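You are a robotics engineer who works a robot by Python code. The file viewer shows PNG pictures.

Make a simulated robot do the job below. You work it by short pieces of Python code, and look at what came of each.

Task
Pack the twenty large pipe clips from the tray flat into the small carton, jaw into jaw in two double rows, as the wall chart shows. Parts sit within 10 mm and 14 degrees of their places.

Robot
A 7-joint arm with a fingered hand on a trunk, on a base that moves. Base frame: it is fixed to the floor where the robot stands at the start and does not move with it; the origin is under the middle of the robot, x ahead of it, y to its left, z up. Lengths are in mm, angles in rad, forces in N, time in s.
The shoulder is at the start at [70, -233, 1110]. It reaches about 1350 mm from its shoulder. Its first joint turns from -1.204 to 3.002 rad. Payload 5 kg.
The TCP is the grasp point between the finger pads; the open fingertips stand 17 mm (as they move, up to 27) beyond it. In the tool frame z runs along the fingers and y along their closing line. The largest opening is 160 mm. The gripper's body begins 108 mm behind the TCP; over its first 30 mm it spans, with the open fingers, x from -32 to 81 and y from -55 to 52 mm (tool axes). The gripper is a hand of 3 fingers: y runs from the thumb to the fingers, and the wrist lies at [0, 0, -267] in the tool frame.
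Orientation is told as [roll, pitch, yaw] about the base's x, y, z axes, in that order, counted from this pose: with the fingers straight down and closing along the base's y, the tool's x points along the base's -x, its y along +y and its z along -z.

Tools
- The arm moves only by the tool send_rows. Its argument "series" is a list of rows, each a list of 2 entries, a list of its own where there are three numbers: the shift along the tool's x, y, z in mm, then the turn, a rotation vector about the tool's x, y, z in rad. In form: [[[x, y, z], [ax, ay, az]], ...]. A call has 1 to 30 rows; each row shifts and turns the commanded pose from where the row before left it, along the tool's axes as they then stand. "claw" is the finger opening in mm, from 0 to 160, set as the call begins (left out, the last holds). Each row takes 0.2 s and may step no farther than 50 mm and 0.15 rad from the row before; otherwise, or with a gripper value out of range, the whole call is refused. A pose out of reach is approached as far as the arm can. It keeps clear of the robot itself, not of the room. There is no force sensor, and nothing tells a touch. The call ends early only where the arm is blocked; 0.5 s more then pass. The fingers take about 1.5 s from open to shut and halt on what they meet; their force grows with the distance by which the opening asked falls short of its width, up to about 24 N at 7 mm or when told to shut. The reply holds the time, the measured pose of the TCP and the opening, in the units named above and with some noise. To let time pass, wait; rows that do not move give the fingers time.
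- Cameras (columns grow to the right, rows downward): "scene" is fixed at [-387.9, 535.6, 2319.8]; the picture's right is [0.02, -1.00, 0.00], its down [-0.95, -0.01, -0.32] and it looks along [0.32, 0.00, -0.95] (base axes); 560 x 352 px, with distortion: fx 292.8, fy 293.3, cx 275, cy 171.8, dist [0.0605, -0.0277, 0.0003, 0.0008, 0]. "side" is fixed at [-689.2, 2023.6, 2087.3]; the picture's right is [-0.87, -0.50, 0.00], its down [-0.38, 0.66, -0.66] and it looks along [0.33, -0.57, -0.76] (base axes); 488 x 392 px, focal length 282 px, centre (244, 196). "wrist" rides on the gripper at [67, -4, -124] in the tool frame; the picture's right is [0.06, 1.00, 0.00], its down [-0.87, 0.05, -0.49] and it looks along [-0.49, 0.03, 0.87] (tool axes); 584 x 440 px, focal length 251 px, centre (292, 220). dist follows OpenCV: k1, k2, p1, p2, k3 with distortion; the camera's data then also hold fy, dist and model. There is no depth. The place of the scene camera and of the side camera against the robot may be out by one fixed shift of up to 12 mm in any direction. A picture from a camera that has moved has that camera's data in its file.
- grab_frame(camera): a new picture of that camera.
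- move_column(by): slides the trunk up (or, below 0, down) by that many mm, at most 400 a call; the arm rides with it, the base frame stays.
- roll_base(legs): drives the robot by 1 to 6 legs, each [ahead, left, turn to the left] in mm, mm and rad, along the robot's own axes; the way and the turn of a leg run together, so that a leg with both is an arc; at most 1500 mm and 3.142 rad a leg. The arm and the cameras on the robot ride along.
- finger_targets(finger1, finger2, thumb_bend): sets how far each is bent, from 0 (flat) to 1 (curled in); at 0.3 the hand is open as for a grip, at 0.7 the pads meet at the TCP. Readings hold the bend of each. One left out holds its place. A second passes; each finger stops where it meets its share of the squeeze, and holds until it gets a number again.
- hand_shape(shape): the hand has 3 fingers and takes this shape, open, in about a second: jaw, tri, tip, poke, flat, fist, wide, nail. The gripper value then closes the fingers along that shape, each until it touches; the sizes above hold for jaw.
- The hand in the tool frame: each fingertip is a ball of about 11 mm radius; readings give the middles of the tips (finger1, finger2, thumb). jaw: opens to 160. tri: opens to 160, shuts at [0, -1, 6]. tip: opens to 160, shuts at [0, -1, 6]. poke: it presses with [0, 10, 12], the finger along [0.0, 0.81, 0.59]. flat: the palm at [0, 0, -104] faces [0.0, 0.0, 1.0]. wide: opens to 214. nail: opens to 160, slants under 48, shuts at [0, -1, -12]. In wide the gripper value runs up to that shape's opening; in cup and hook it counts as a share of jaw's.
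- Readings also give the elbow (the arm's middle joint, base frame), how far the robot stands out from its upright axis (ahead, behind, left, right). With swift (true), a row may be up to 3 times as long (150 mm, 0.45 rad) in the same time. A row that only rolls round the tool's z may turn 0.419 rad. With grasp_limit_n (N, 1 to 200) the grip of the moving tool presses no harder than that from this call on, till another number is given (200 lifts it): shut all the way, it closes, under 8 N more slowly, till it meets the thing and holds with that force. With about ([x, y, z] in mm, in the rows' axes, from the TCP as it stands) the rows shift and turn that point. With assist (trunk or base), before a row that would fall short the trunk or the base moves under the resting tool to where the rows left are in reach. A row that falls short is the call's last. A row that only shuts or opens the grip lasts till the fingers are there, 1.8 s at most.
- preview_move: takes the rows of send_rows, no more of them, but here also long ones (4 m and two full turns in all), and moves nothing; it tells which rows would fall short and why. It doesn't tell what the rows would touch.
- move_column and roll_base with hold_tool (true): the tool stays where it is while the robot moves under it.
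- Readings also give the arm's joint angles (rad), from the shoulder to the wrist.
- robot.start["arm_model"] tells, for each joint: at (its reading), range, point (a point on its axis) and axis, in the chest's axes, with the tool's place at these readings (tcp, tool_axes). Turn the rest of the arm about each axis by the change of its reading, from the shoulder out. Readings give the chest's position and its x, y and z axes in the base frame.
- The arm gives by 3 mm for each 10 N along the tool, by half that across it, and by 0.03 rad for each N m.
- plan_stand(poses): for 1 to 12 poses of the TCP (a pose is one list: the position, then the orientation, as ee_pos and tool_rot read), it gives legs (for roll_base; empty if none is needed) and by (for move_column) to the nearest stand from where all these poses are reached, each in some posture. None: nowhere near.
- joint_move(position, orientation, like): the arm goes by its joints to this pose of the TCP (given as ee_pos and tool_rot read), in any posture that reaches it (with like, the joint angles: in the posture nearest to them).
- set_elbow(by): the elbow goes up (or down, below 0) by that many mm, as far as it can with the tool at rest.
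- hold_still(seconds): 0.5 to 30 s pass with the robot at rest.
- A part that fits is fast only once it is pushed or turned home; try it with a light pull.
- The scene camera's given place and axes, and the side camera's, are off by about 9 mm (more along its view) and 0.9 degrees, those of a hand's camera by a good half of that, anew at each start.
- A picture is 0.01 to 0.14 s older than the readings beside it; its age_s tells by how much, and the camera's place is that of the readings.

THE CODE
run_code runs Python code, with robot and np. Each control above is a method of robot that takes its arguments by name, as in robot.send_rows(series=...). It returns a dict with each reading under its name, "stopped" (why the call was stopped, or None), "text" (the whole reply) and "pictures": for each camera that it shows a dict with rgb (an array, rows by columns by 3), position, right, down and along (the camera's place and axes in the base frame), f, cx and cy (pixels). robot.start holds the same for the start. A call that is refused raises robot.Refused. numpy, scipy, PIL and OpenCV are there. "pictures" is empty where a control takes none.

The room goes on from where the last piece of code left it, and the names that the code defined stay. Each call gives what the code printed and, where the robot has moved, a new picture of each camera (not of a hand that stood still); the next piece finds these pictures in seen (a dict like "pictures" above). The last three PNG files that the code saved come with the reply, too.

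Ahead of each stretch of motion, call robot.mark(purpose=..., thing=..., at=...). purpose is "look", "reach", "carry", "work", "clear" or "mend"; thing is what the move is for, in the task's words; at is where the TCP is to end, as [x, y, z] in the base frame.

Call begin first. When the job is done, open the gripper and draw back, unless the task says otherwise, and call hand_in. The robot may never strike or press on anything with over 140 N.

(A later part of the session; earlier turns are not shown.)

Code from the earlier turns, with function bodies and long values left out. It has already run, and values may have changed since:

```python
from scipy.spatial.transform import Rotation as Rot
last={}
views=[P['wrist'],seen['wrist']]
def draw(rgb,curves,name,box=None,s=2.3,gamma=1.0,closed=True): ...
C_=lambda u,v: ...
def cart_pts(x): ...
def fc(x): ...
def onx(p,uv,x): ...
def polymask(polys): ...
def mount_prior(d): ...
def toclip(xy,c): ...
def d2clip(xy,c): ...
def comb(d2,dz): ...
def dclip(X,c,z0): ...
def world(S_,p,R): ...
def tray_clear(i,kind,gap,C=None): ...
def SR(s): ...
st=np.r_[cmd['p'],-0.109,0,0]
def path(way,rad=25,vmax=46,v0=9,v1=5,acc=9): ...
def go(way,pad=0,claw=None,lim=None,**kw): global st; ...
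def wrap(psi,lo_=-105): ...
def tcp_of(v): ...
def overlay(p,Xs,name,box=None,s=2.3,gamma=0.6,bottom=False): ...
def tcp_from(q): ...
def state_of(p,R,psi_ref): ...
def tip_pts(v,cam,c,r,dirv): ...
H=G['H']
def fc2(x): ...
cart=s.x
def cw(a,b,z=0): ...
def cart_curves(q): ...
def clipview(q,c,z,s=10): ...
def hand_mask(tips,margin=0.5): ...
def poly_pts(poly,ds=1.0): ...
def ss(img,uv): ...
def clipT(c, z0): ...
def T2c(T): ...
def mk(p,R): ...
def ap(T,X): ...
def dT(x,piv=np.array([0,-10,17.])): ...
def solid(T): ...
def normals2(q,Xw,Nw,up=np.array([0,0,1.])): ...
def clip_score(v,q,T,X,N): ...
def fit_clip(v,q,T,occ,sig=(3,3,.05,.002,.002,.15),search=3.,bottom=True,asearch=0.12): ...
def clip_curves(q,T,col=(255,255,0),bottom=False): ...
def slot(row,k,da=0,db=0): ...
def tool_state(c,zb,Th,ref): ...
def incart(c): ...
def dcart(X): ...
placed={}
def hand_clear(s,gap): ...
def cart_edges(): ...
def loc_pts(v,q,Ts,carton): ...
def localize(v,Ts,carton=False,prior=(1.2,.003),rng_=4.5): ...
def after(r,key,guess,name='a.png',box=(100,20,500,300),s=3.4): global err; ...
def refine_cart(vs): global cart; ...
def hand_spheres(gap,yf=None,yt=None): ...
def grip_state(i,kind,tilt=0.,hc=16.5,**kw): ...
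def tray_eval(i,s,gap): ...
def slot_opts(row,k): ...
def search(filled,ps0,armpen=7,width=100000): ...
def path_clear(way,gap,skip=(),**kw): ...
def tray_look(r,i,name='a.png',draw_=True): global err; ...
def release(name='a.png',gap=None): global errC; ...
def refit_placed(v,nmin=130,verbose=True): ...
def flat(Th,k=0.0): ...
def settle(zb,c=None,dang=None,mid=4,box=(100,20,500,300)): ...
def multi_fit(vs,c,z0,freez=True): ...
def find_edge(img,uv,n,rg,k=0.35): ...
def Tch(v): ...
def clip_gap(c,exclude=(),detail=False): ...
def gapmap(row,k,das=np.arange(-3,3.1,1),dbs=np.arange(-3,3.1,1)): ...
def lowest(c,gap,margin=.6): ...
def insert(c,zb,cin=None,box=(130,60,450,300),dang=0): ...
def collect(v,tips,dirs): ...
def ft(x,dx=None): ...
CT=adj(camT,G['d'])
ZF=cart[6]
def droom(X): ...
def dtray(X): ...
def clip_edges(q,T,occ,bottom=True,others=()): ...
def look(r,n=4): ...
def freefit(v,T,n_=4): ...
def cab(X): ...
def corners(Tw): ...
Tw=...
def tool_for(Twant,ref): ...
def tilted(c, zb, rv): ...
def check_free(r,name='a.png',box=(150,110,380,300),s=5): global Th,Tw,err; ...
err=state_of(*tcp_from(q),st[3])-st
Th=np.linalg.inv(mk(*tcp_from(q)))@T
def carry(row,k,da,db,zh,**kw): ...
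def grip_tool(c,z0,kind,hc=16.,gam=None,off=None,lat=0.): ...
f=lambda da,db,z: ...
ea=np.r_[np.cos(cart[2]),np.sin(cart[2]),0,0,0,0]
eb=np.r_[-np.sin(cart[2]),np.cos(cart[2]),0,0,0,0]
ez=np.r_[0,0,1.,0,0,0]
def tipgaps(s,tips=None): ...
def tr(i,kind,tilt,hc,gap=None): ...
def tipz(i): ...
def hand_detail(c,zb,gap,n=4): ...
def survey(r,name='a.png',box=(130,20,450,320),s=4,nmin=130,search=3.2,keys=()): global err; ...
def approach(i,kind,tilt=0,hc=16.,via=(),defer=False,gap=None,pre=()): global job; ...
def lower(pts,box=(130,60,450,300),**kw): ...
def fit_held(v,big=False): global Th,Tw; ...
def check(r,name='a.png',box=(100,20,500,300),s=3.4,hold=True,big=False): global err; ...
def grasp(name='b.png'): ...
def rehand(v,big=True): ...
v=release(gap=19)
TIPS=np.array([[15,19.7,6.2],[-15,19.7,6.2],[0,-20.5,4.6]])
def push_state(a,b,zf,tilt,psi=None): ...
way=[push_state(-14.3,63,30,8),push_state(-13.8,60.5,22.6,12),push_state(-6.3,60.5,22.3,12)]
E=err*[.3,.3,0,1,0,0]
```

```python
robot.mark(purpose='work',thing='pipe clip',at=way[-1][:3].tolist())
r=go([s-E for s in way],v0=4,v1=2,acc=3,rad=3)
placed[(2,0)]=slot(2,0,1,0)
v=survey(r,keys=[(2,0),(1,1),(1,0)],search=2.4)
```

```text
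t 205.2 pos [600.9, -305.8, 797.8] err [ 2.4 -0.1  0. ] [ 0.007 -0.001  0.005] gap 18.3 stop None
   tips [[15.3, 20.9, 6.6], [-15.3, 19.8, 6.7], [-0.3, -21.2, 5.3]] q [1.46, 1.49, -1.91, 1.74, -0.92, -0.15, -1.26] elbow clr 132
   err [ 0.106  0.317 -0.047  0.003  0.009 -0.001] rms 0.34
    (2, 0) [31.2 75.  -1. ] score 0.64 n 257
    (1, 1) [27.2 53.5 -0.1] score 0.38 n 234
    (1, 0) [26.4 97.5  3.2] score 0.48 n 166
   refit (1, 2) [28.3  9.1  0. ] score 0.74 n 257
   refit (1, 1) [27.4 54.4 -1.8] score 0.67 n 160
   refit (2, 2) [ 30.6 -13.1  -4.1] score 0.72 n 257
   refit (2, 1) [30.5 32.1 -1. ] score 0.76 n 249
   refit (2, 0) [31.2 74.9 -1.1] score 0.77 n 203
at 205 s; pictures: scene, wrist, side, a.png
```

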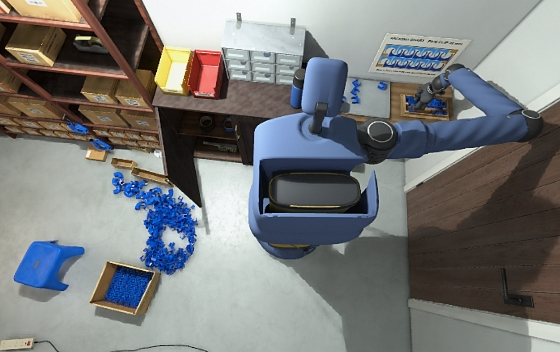

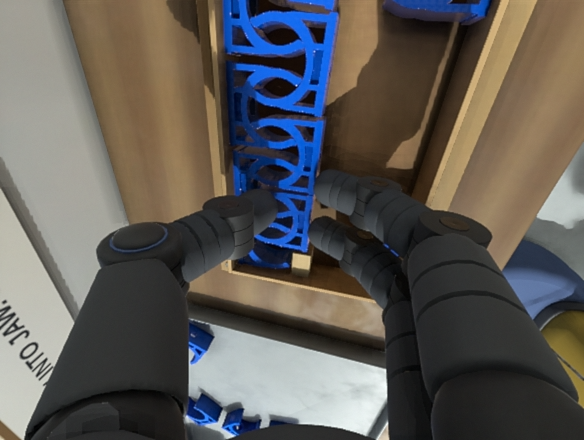

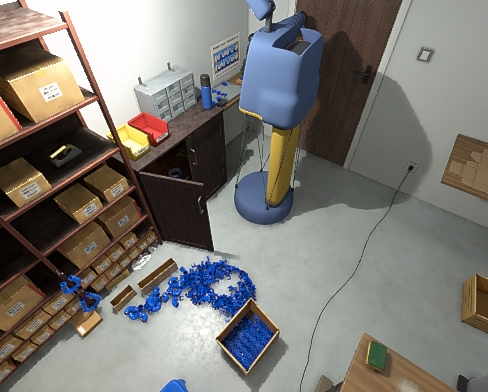

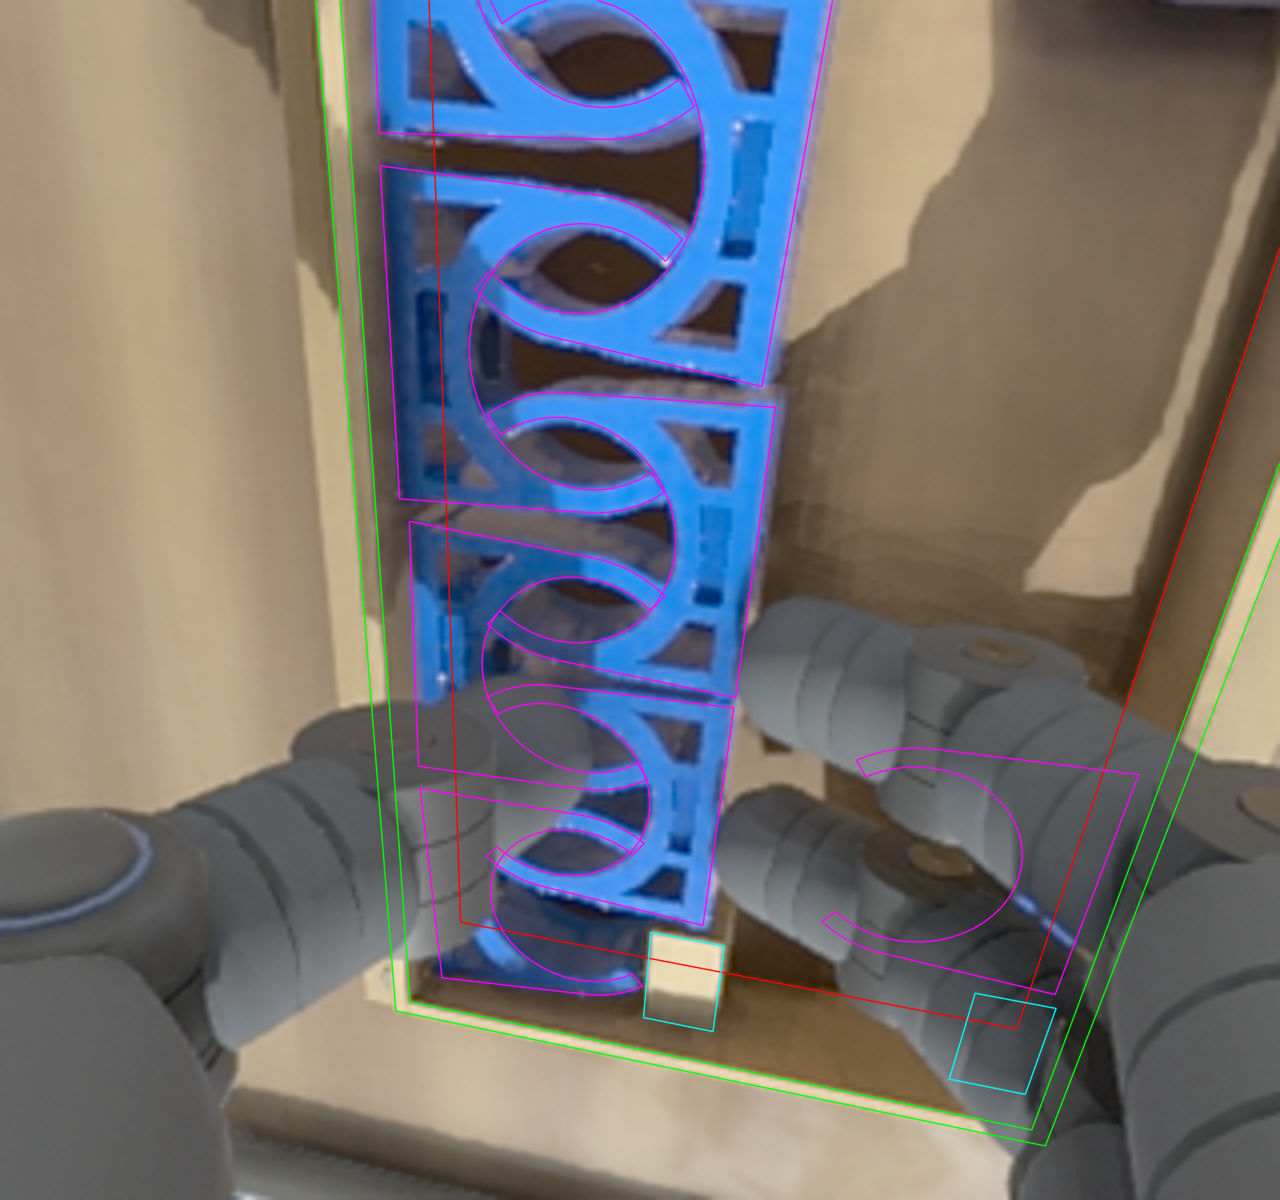

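```python
job=dict(i=4,kind=-1,tilt=7,hc=15.3);print(tipz(4));tr(4,-1,7,15.3)
approach(4,-1,7,15.3,pre=[st-ea*5+ez*10])
```

```text
[12.9 15.1 17.7]
4 -1 tilt 7 hc 15.3 psi 46 room 9.1 tray 18.3 {}
path {'room': 13.1, 'cart': 17.0, 'clip': 99.0} 11 goal [ 718.82 -110.11  785.73    0.81   -0.01   -0.12]
t 207.9 pos [716.2, -108.5, 808.6] err [ 1.4  1.2 -0.9] [ 0.004 -0.     0.005] gap 9.8 stop None
   tips [[15.2, 14.9, 5.8], [-14.6, 14.5, 6.5], [-0.3, -17.6, 5.6]] q [1.51, 1.15, -1.89, 1.74, -1.1, -0.17, -0.24] elbow clr 209
   loc e [ 0.691  0.774 -0.311  0.    -0.    -0.001] rms 0.38 nw 131 err [-0.068  0.125 -0.461  0.004  0.004 -0.001] | clip 4 moved [-0.1  0.1] 0.2 score 0.47 n 302
at 208 s; pictures: scene, wrist, side, a.png
```

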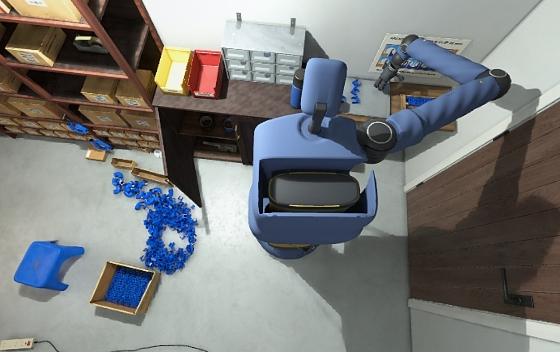

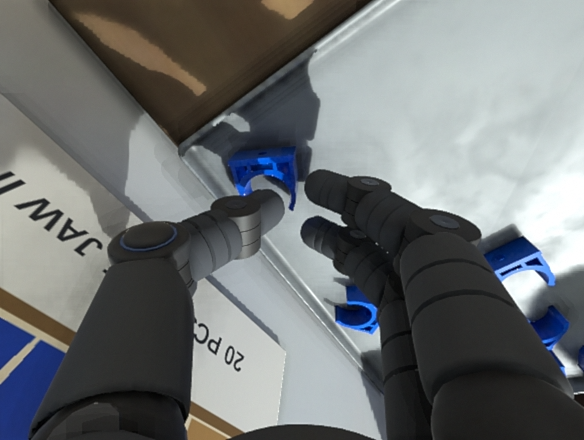

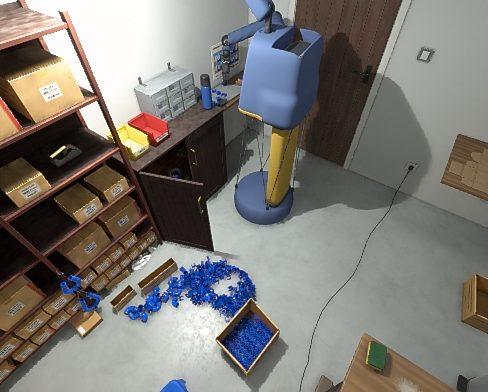

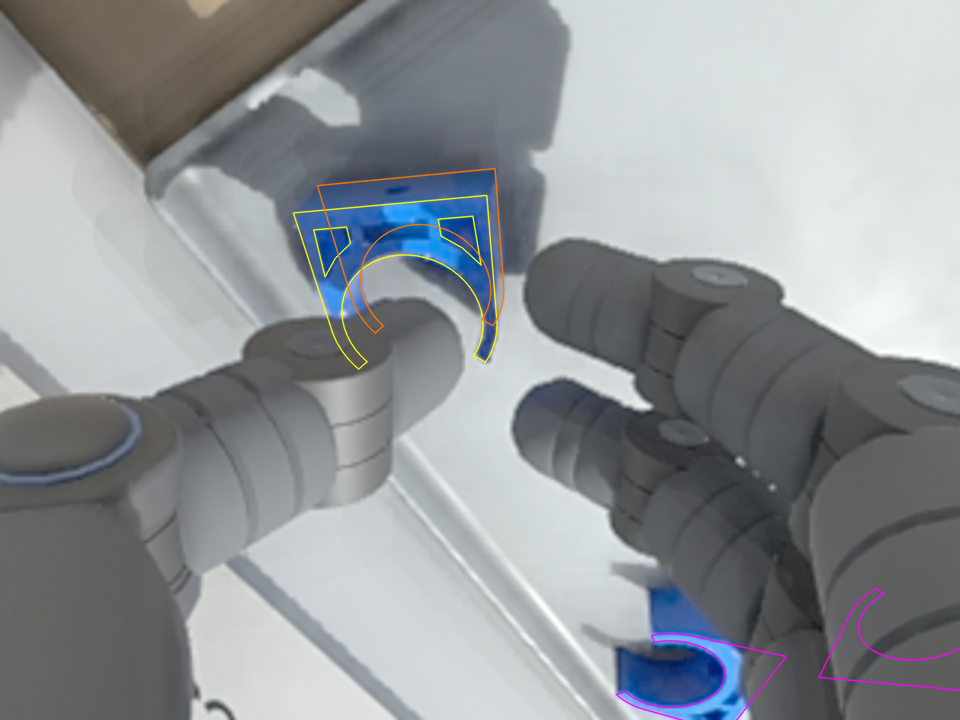

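```python
job['hc']=15.1
grasp()
assert abs(Th[1,3]+16)<3.5 and abs(Th[0,3])<6
carry(4,2,4,5,26);v=views[-1];rehand(v);refit_placed(v)
T2,sc=freefit(v,Th,5);print(T2[:3,3].round(1),T2[:2,2].round(3),sc);print(corners(mk(*tcp_from(v['q']))@T2).T)
for da,db in((2,3),(1,2),(0,0),(-.7,0)):
    c=slot(4,2,da,db);print(da,db,lowest(c,1,.6),lowest(c,9,.3),clip_gap(c,detail=True))
```

```text
clear [9.1, 18.3, {}]
t 208.8 pos [719.1, -108.9, 786.5] err [0.3 1.3 0.5] [ 0.003 -0.     0.006] gap 9.8 stop None
   tips [[15.2, 14.9, 5.8], [-14.6, 14.5, 6.5], [-0.3, -17.6, 5.6]] q [1.47, 1.13, -1.9, 1.71, -1.07, -0.18, -0.26] elbow clr 218
t 209.7 pos [719.4, -108.7, 786.7] err [0.6 1.5 0.7] [ 0.005 -0.002  0.006] gap 1.2 stop None
   tips [[15.3, 12.5, 5.8], [-15.2, 9.9, 6.1], [0.1, -11.2, 3.8]] q [1.47, 1.13, -1.9, 1.71, -1.06, -0.18, -0.26] elbow clr 218
   in hand [ -1.  -14.7  23.2] ang 168.4 tilt [-0.078 -0.095] score 0.29 n 234 moved [-0.6  0.1]
   hover gaps {'cart': 5.0, (1, 3): 27.9, (1, 2): 31.8, (2, 3): 20.6, (2, 2): 14.1, (4, 3): 6.7, (2, 1): 14.5}
path {'room': 12.0, 'cart': 99.0, 'clip': 99.0} 14 hover [ 558.99 -351.23  812.56   -0.31   -0.11   -0.05] {'room': np.float64(128.2), 'cart': np.float64(14.5), 'clips': np.float64(14.7)}
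t 212.9 pos [560.5, -351.0, 810.9] err [ 1.5  0.2 -1.7] [0.002 0.001 0.005] gap 1.0 stop None
   tips [[15.0, 10.5, 6.1], [-15.3, 9.1, 6.0], [0.1, -11.2, 3.8]] q [1.41, 1.48, -1.81, 1.69, -1.16, -0.19, 0.5] elbow clr 135
   loc e [-0.343  1.741 -0.339  0.002  0.     0.   ] rms 0.27 nw 671 err [-0.221  0.352 -1.763  0.007 -0.     0.001]
   held [-23.   -5.2   2.1] z 23.9 in hand [ -1.2 -14.   23.3] top x 6.8 ang 166.5 tilt [-0.102 -0.082] score 0.67 n 210
   held [-23.   -5.2   2.3] z 23.8 in hand [ -1.2 -14.1  23.3] top x 6.6 ang 166.2 tilt [-0.107 -0.083] score 0.67 n 210
   refit (1, 3) [ 28.3 -34.5  -0.3] score 0.67 n 136
   refit (1, 2) [28.5  9.3  0. ] score 0.68 n 172
   refit (4, 0) [-27.5  75.7  -1. ] score 0.89 n 184
   refit (4, 4) [-27.3 -97.4  -0.5] score 0.58 n 211
   refit (4, 3) [-27.9 -53.5   0. ] score 0.56 n 197
[ -1.1 -18.6  20.3] [-0.068  0.132] 0.7378980419413749
[[-52.3 -13.1 -11.9 -50.7 -51.6 -12.4 -11.3 -50.1]
 [-28.  -24.7   5.1  12.  -24.1 -20.8   9.   15.9]
 [ 32.6  30.4  23.5  23.3  49.6  47.4  40.5  40.4]]
2 3 6.800000000000002 8.300000000000002 {'cart': 3.0, (1, 3): 30.2, (1, 2): 33.1, (2, 3): 21.3, (2, 2): 16.0, (4, 3): 4.6, (2, 1): 16.9}
1 2 3.3000000000000007 6.050000000000001 {'cart': 2.0, (1, 3): 31.3, (1, 2): 33.6, (2, 3): 21.8, (2, 2): 16.9, (4, 3): 3.6, (2, 1): 18.1}
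0 0 0.3 1.5500000000000003 {'cart': 1.0, (1, 3): 32.7, (1, 2): 33.9, (2, 3): 22.0, (2, 2): 17.8, (4, 3): 1.6, (2, 1): 19.7}
-0.7 0 0.3 0.3 {'cart': 0.3, (1, 3): 33.4, (1, 2): 34.5, (2, 3): 22.6, (2, 2): 18.5, (4, 3): 1.6, (2, 1): 20.4}
at 213 s; pictures: scene, wrist, side, b.png, a.png
```

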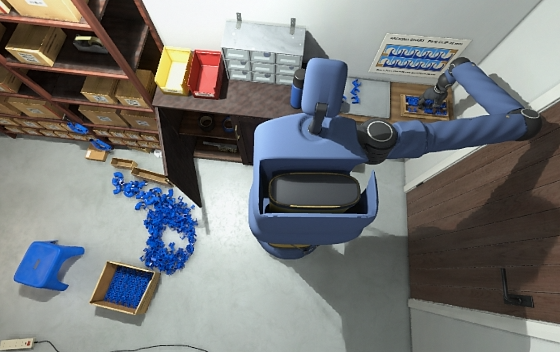

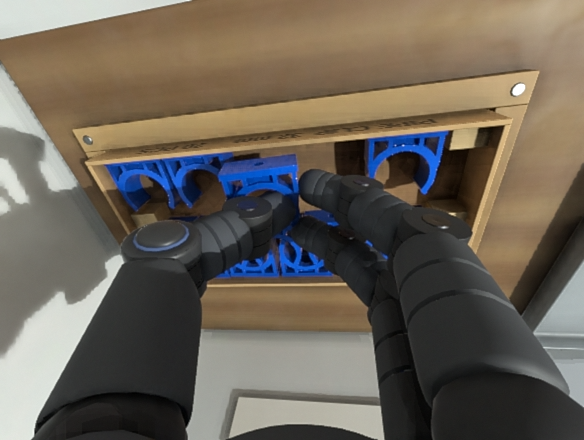

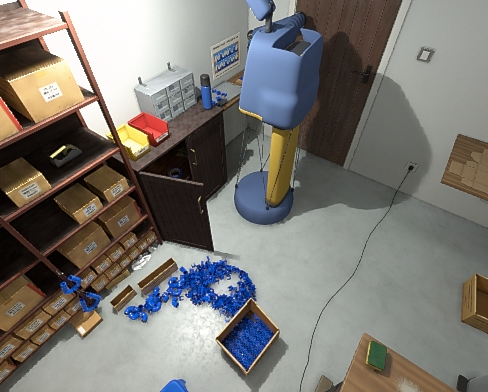

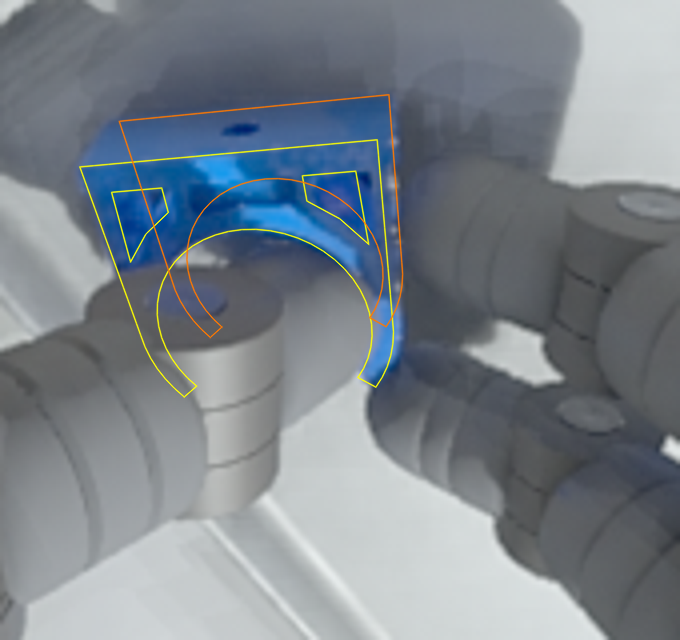

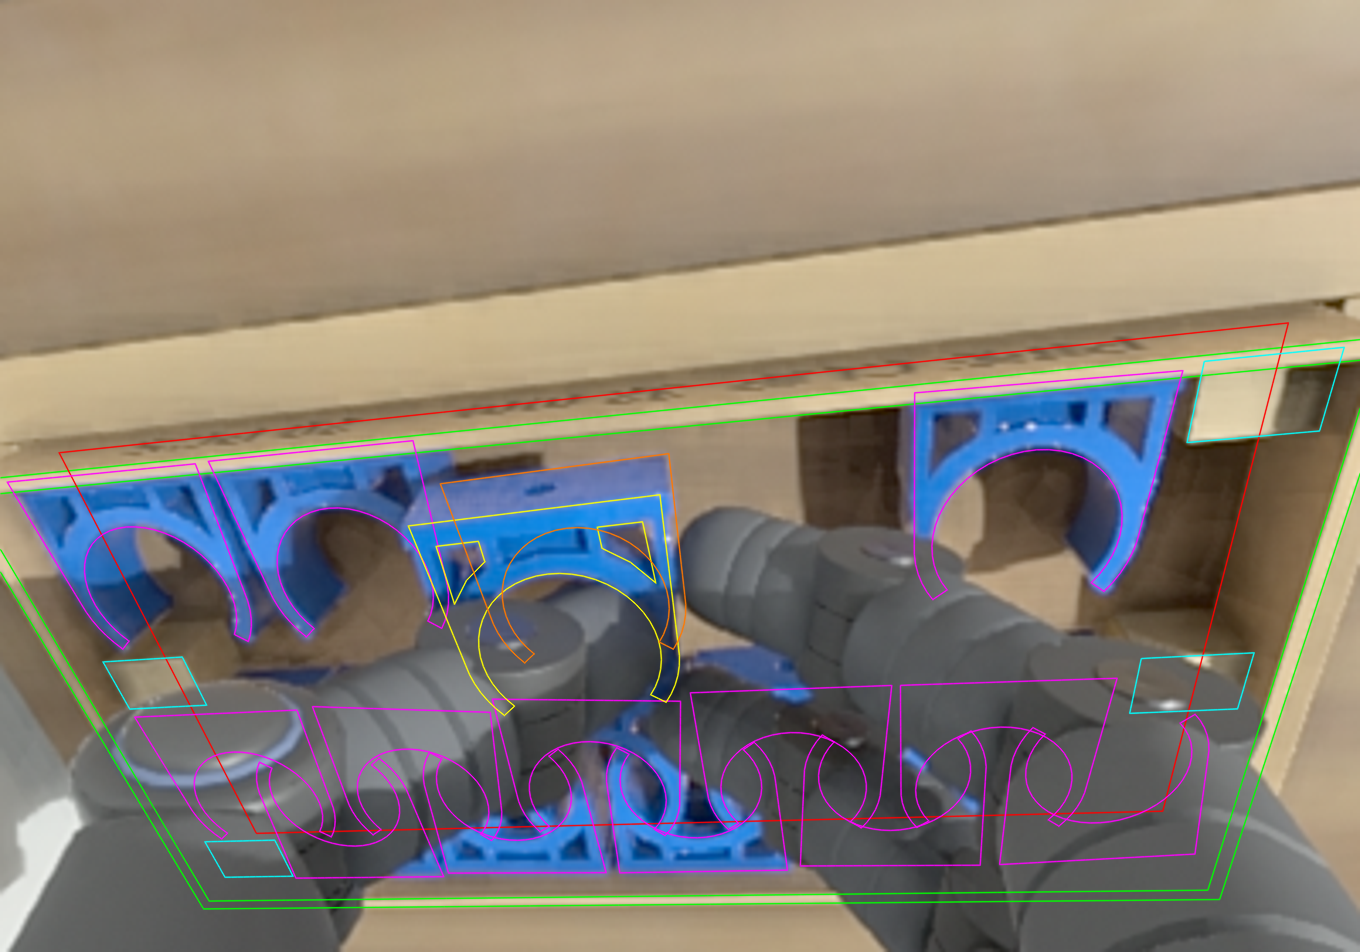

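```python
# earlier hover view of clip 8 (level arm grip)
vs=[w for w in views if 'r' in w and abs(w['r'].get('time',0)-177.3)<.3];print(len(vs))
v8=vs[0];v4=views[-1]
T8=mk(np.array([-2.5,-16.4,22.9]),Rot.from_euler('z',0).as_matrix()@flat(Th,0)[:3,:3])
def tilted(T,tx,ty):
    z=np.r_[tx,ty,-np.sqrt(1-tx*tx-ty*ty)];ax=np.cross(T[:3,2],z);R=Rot.from_rotvec(ax).as_matrix();pv=ap(T,np.array([[-18,-5,H]]))[0]
    return mk(pv-R@pv,R)@T
for nm,w in(('8',v8),('4',v4)):
    for ty in(-.05,.05,.15):
        T,sc=freefit(w,tilted(Th,-.05,ty),6);print(nm,ty,T[:3,3].round(1),T[:2,2].round(3),'%.2f'%sc)
    draw(w['rgb'],clip_curves(CT,T,bottom=True),'f%s.png'%nm,(200,135,330,245),8,.5)
```

```text
1
8 -0.05 [ -2.1 -20.4  17.6] [0.032 0.234] 0.70
8 0.05 [ -2.1 -20.4  17.6] [0.032 0.235] 0.70
8 0.15 [ -2.1 -20.4  17.6] [0.032 0.235] 0.70
4 -0.05 [ -1.1 -18.6  20.3] [-0.067  0.135] 0.74
4 0.05 [ -1.1 -18.6  20.2] [-0.067  0.135] 0.74
4 0.15 [ -1.1 -18.6  20.2] [-0.067  0.135] 0.74
at 213 s; pictures: f8.png, f4.png
```

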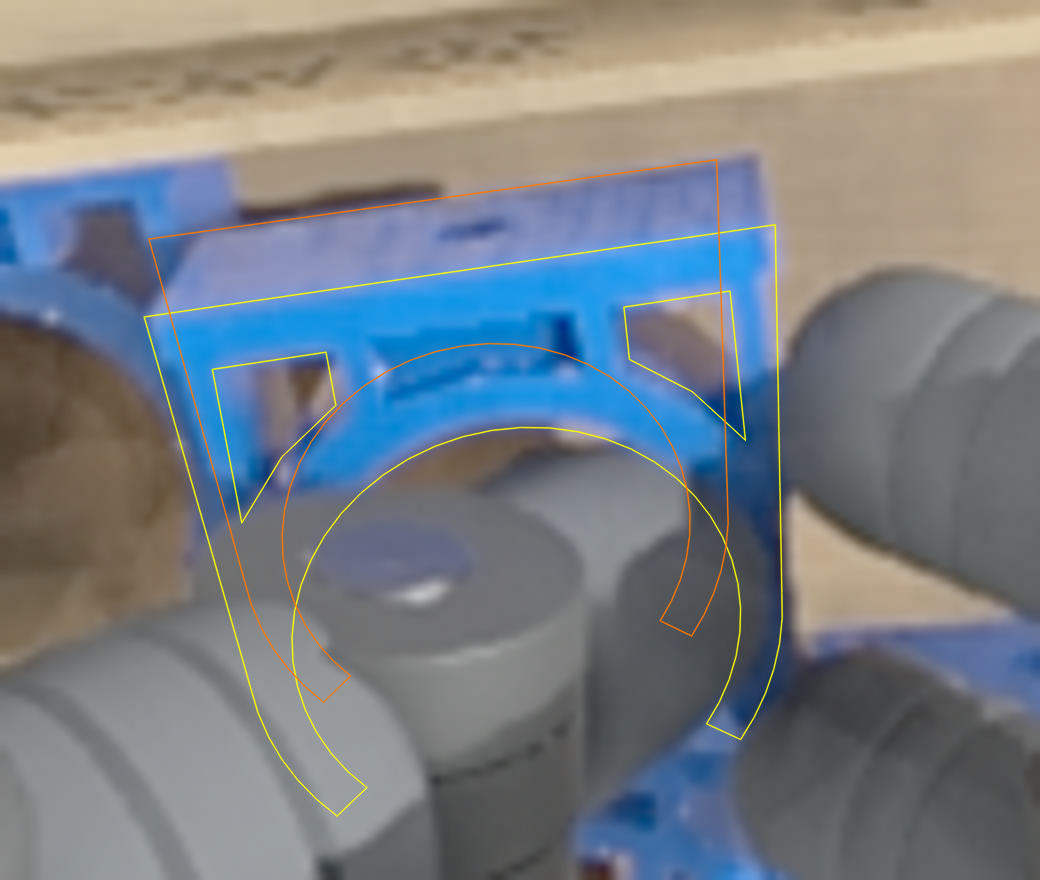

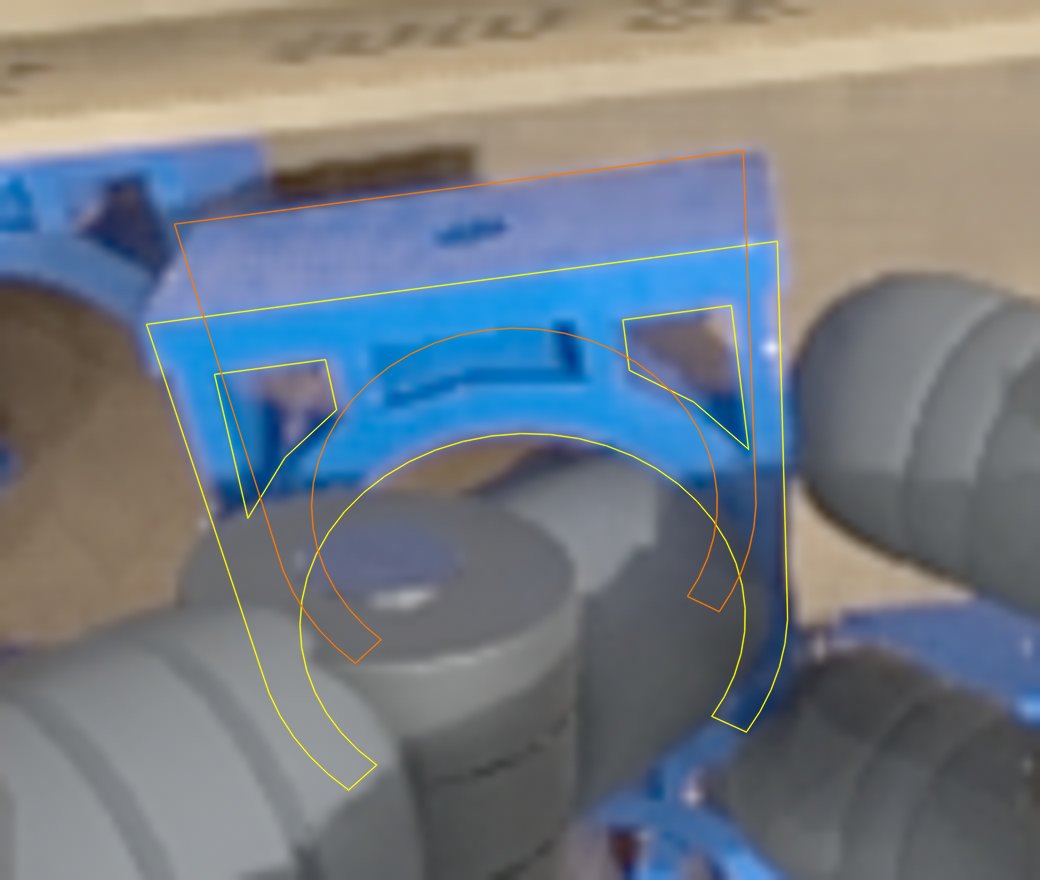

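```python
def flat(Th,k=0.0):
    up=job['up'] if 'up' in job else SR(grip_state(job['i'],job['kind'],job['tilt'],job['hc'],gam=np.radians(8))).T@[0,0,1.]
    z=Th[:3,2];ax=np.cross(z,up);R=Rot.from_rotvec(ax*(1-k)).as_matrix();pv=ap(Th,np.array([[0,-10,H]]))[0]
    return mk(pv-R@pv,R)@Th
job['up']=np.r_[-.09,0.,-np.sqrt(1-.0081)]
print(toclip(ap(mk(*tcp_from(v4['q'])),np.array([[0,0,5.]]))[:,:2],T2c(Tw)))
Th=tilted(Th,-.09,0.);job['ztop']=ap(Th,np.array([[0,-10,H]]))[0][2];print(job['ztop'])
fit_held(v4,True);fit_held(v4);draw(v4['rgb'],clip_curves(CT,Th,bottom=True),'a.png',(200,135,330,245),8,.5)
print(corners(Tw).T)
for da,db in((2,3),(1,2),(0,0),(-.7,0)):
    c=slot(4,2,da,db);print(da,db,lowest(c,1,.6),lowest(c,9,.3),clip_gap(c,detail=True))
```

```text
[[-15.89053064   1.2200739 ]]
3.6136427992394076
   held [-23.7  -6.4   0.1] z 25.3 in hand [ -0.9 -15.5  21.9] top x 7.2 ang 168.4 tilt [-0.096  0.003] score 0.71 n 191
   held [-23.7  -6.8  -0.2] z 25.3 in hand [ -1.  -15.9  22. ] top x 7.1 ang 168.7 tilt [-0.096  0.01 ] score 0.73 n 192
[[-51.  -12.  -12.  -51.  -50.3 -11.3 -11.3 -50.3]
 [-27.2 -22.1   8.4  13.7 -25.4 -20.3  10.1  15.5]
 [ 28.4  26.4  23.3  24.3  45.8  43.7  40.7  41.7]]
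2 3 4.050000000000001 5.300000000000001 {'cart': 3.0, (1, 3): 30.2, (1, 2): 33.1, (2, 3): 21.3, (2, 2): 16.0, (4, 3): 4.6, (2, 1): 16.9}
1 2 0.3 0.3 {'cart': 2.0, (1, 3): 31.3, (1, 2): 33.6, (2, 3): 21.8, (2, 2): 16.9, (4, 3): 3.6, (2, 1): 18.1}
0 0 0.3 0.3 {'cart': 1.0, (1, 3): 32.7, (1, 2): 33.9, (2, 3): 22.0, (2, 2): 17.8, (4, 3): 1.6, (2, 1): 19.7}
-0.7 0 0.3 0.3 {'cart': 0.3, (1, 3): 33.4, (1, 2): 34.5, (2, 3): 22.6, (2, 2): 18.5, (4, 3): 1.6, (2, 1): 20.4}
at 213 s; pictures: a.png
```

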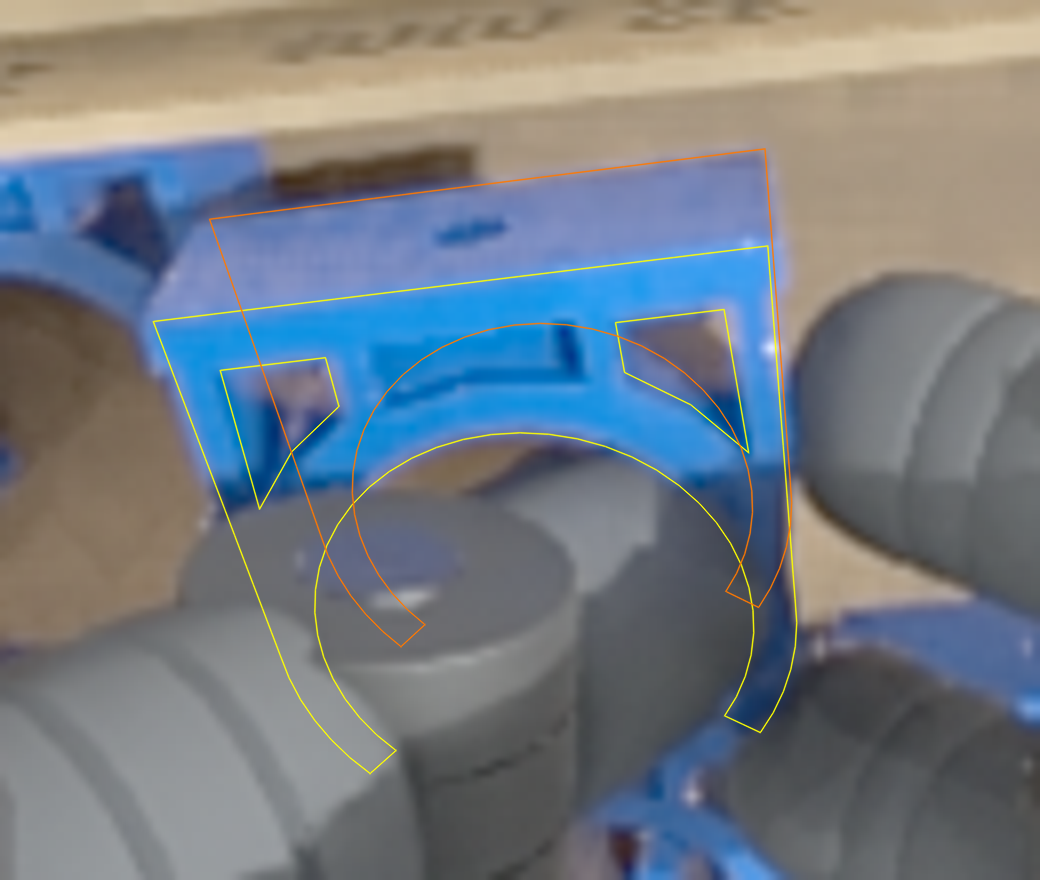

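```python
Th0=Th.copy()
v=lower([(2.6,3,19),(0.5,1.2,7),(-.8,.2,0.8)])
```

```text
t 214.8 pos [555.6, -356.0, 787.5] err [ 2.5  0.5 -2.1] [ 0.003 -0.005  0.005] gap 0.7 stop None
   tips [[15.2, 11.0, 5.3], [-14.9, 10.7, 5.7], [-0.7, -10.9, 5.4]] q [1.37, 1.52, -1.82, 1.66, -1.03, -0.09, 0.44] elbow clr 131
   loc e [-0.907 -0.295  0.142  0.    -0.    -0.   ] rms 0.28 nw 776 err [ 0.316  0.595 -0.964  0.006  0.003 -0.005]
   held [-26.  -10.6  -0.2] z 1.4 in hand [ -2.6 -15.9  22.2] top x 5.4 ang 168.8 tilt [-0.101  0.014] score 0.53 n 190
   gaps {'cart': 2.2, (1, 3): 31.5, (1, 2): 32.6, (2, 3): 20.9, (2, 2): 16.6, (4, 3): 1.8, (2, 1): 18.5}
at 215 s; pictures: scene, wrist, side, a.png
```

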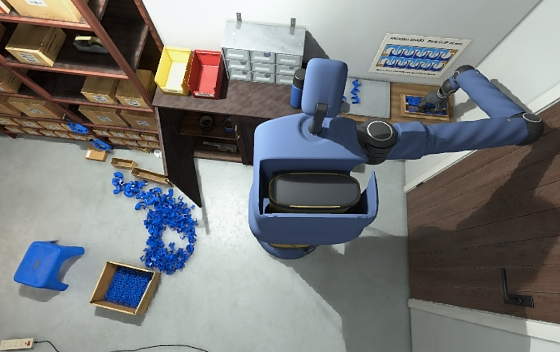

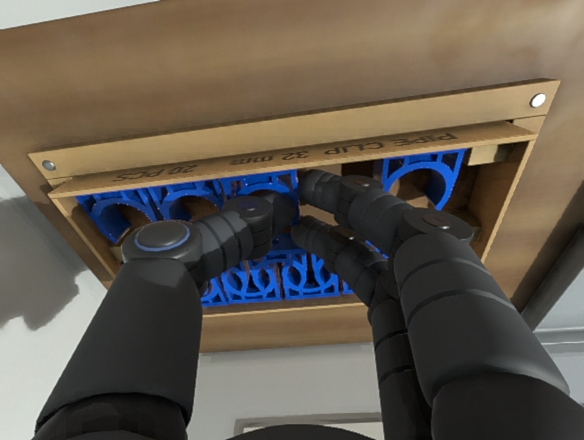

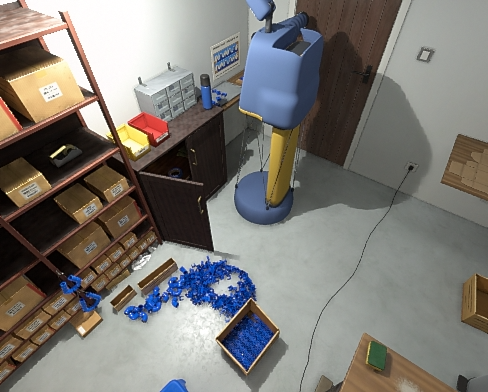

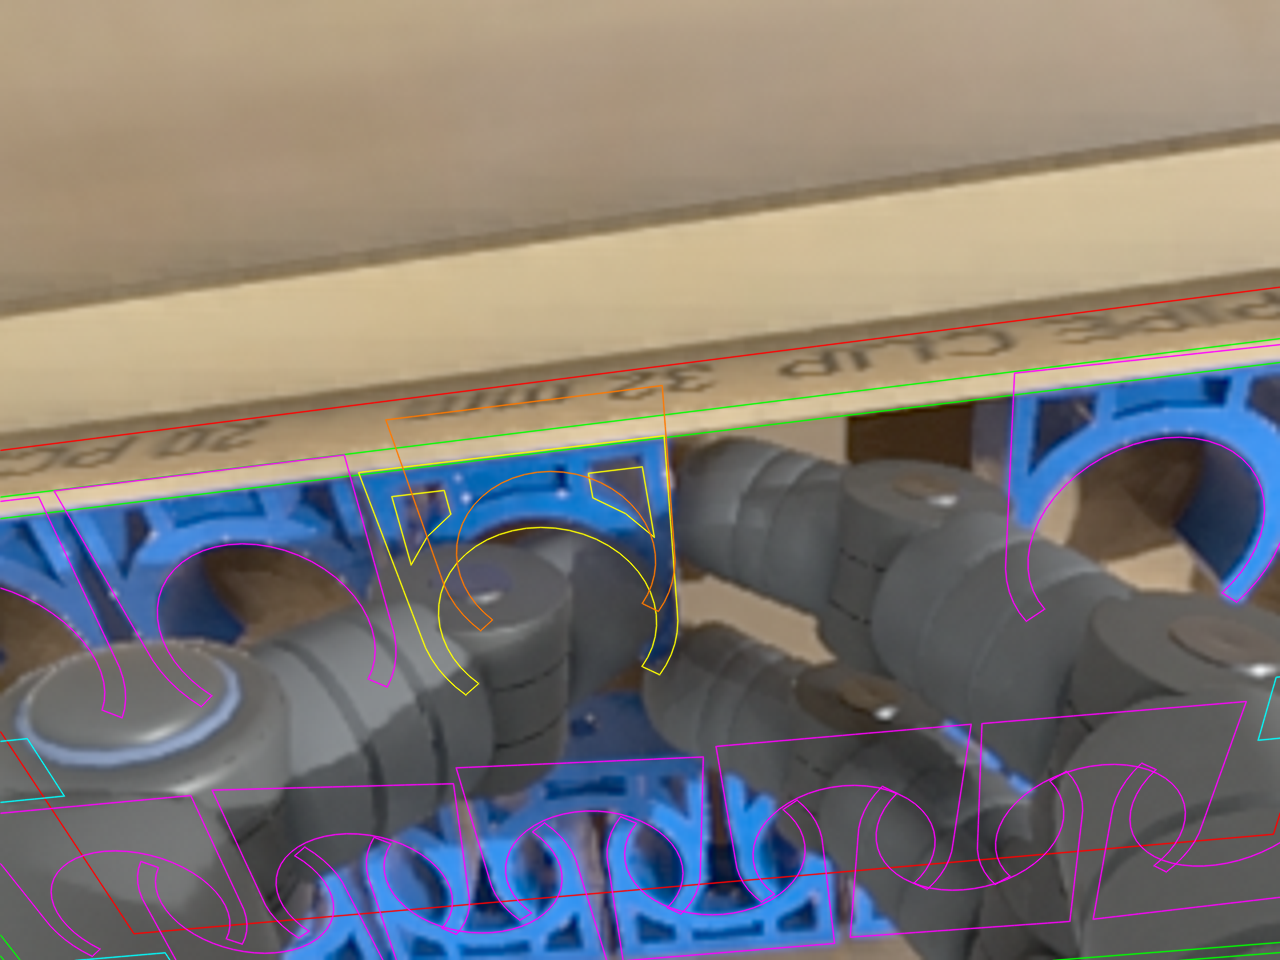

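```python
Tw=mk(*tcp_from(v['q']))@Th0
v=release(gap=9)
```

```text
t 216.0 pos [555.7, -356.0, 787.7] err [ 2.6  0.5 -1.9] [ 0.002 -0.007  0.005] gap 8.5 stop None
   tips [[15.0, 15.1, 6.0], [-15.4, 14.0, 6.6], [0.7, -16.4, 4.7]] q [1.37, 1.52, -1.82, 1.66, -1.03, -0.09, 0.44] elbow clr 131
   free fit: z 0.5 tilt [-0.003  0.024] score 0.79
   placed (4, 2) [-27.8 -10.1  -1.2] score 0.78 n 143
at 216 s; pictures: scene, wrist, side, a.png
```

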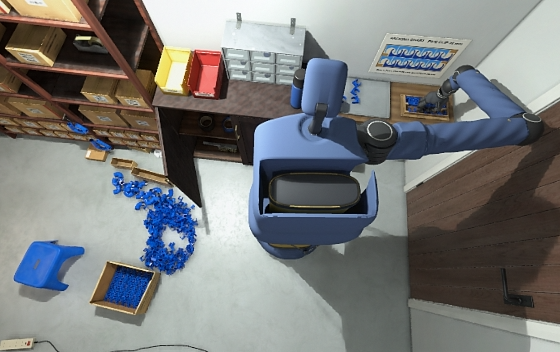

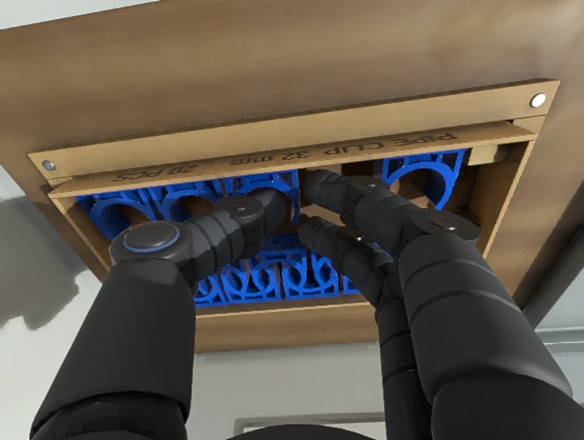

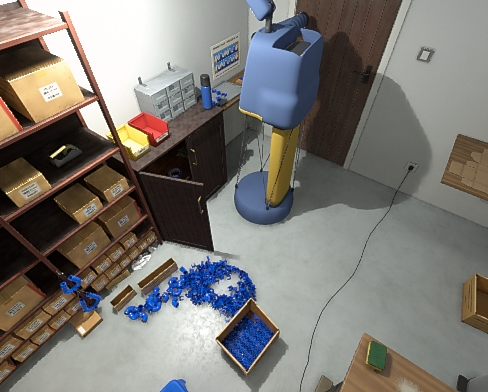

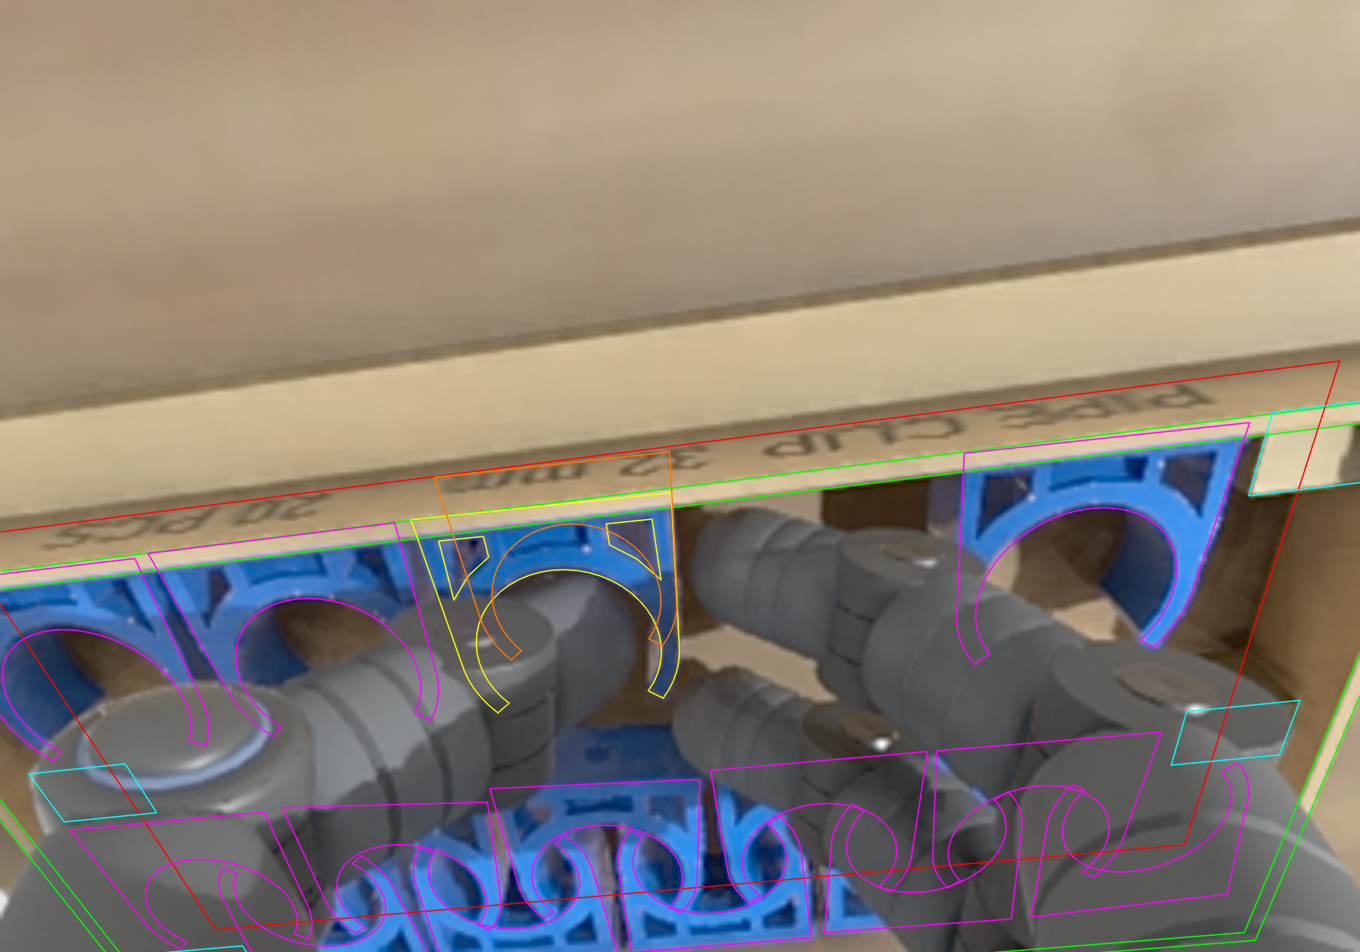

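```python
approach(12,-1,0,17.)
```

```text
path {'room': 99.0, 'cart': 6.6, 'clip': 32.2} 19 goal [610.61  52.62 787.47   1.5    0.     0.  ]
t 220.3 pos [611.1, 53.0, 806.2] err [ 0.5  0.4 -1.3] [-0.002 -0.002  0.   ] gap 9.2 stop None
   tips [[15.0, 15.1, 6.0], [-14.8, 15.0, 5.7], [0.7, -16.4, 4.7]] q [1.49, 1.03, -1.9, 2.02, -1.23, -0.22, -0.54] elbow clr 252
   loc e [ 0.382  1.178 -0.562 -0.001 -0.001  0.   ] rms 0.40 nw 395 err [ 0.636  0.029 -0.406 -0.001 -0.006 -0.005] | clip 12 moved [ 0.1 -0.3] -0.4 score 0.67 n 271
   neighbour 11 [-2.16  2.48  0.03] 291
at 220 s; pictures: scene, wrist, side, a.png
```

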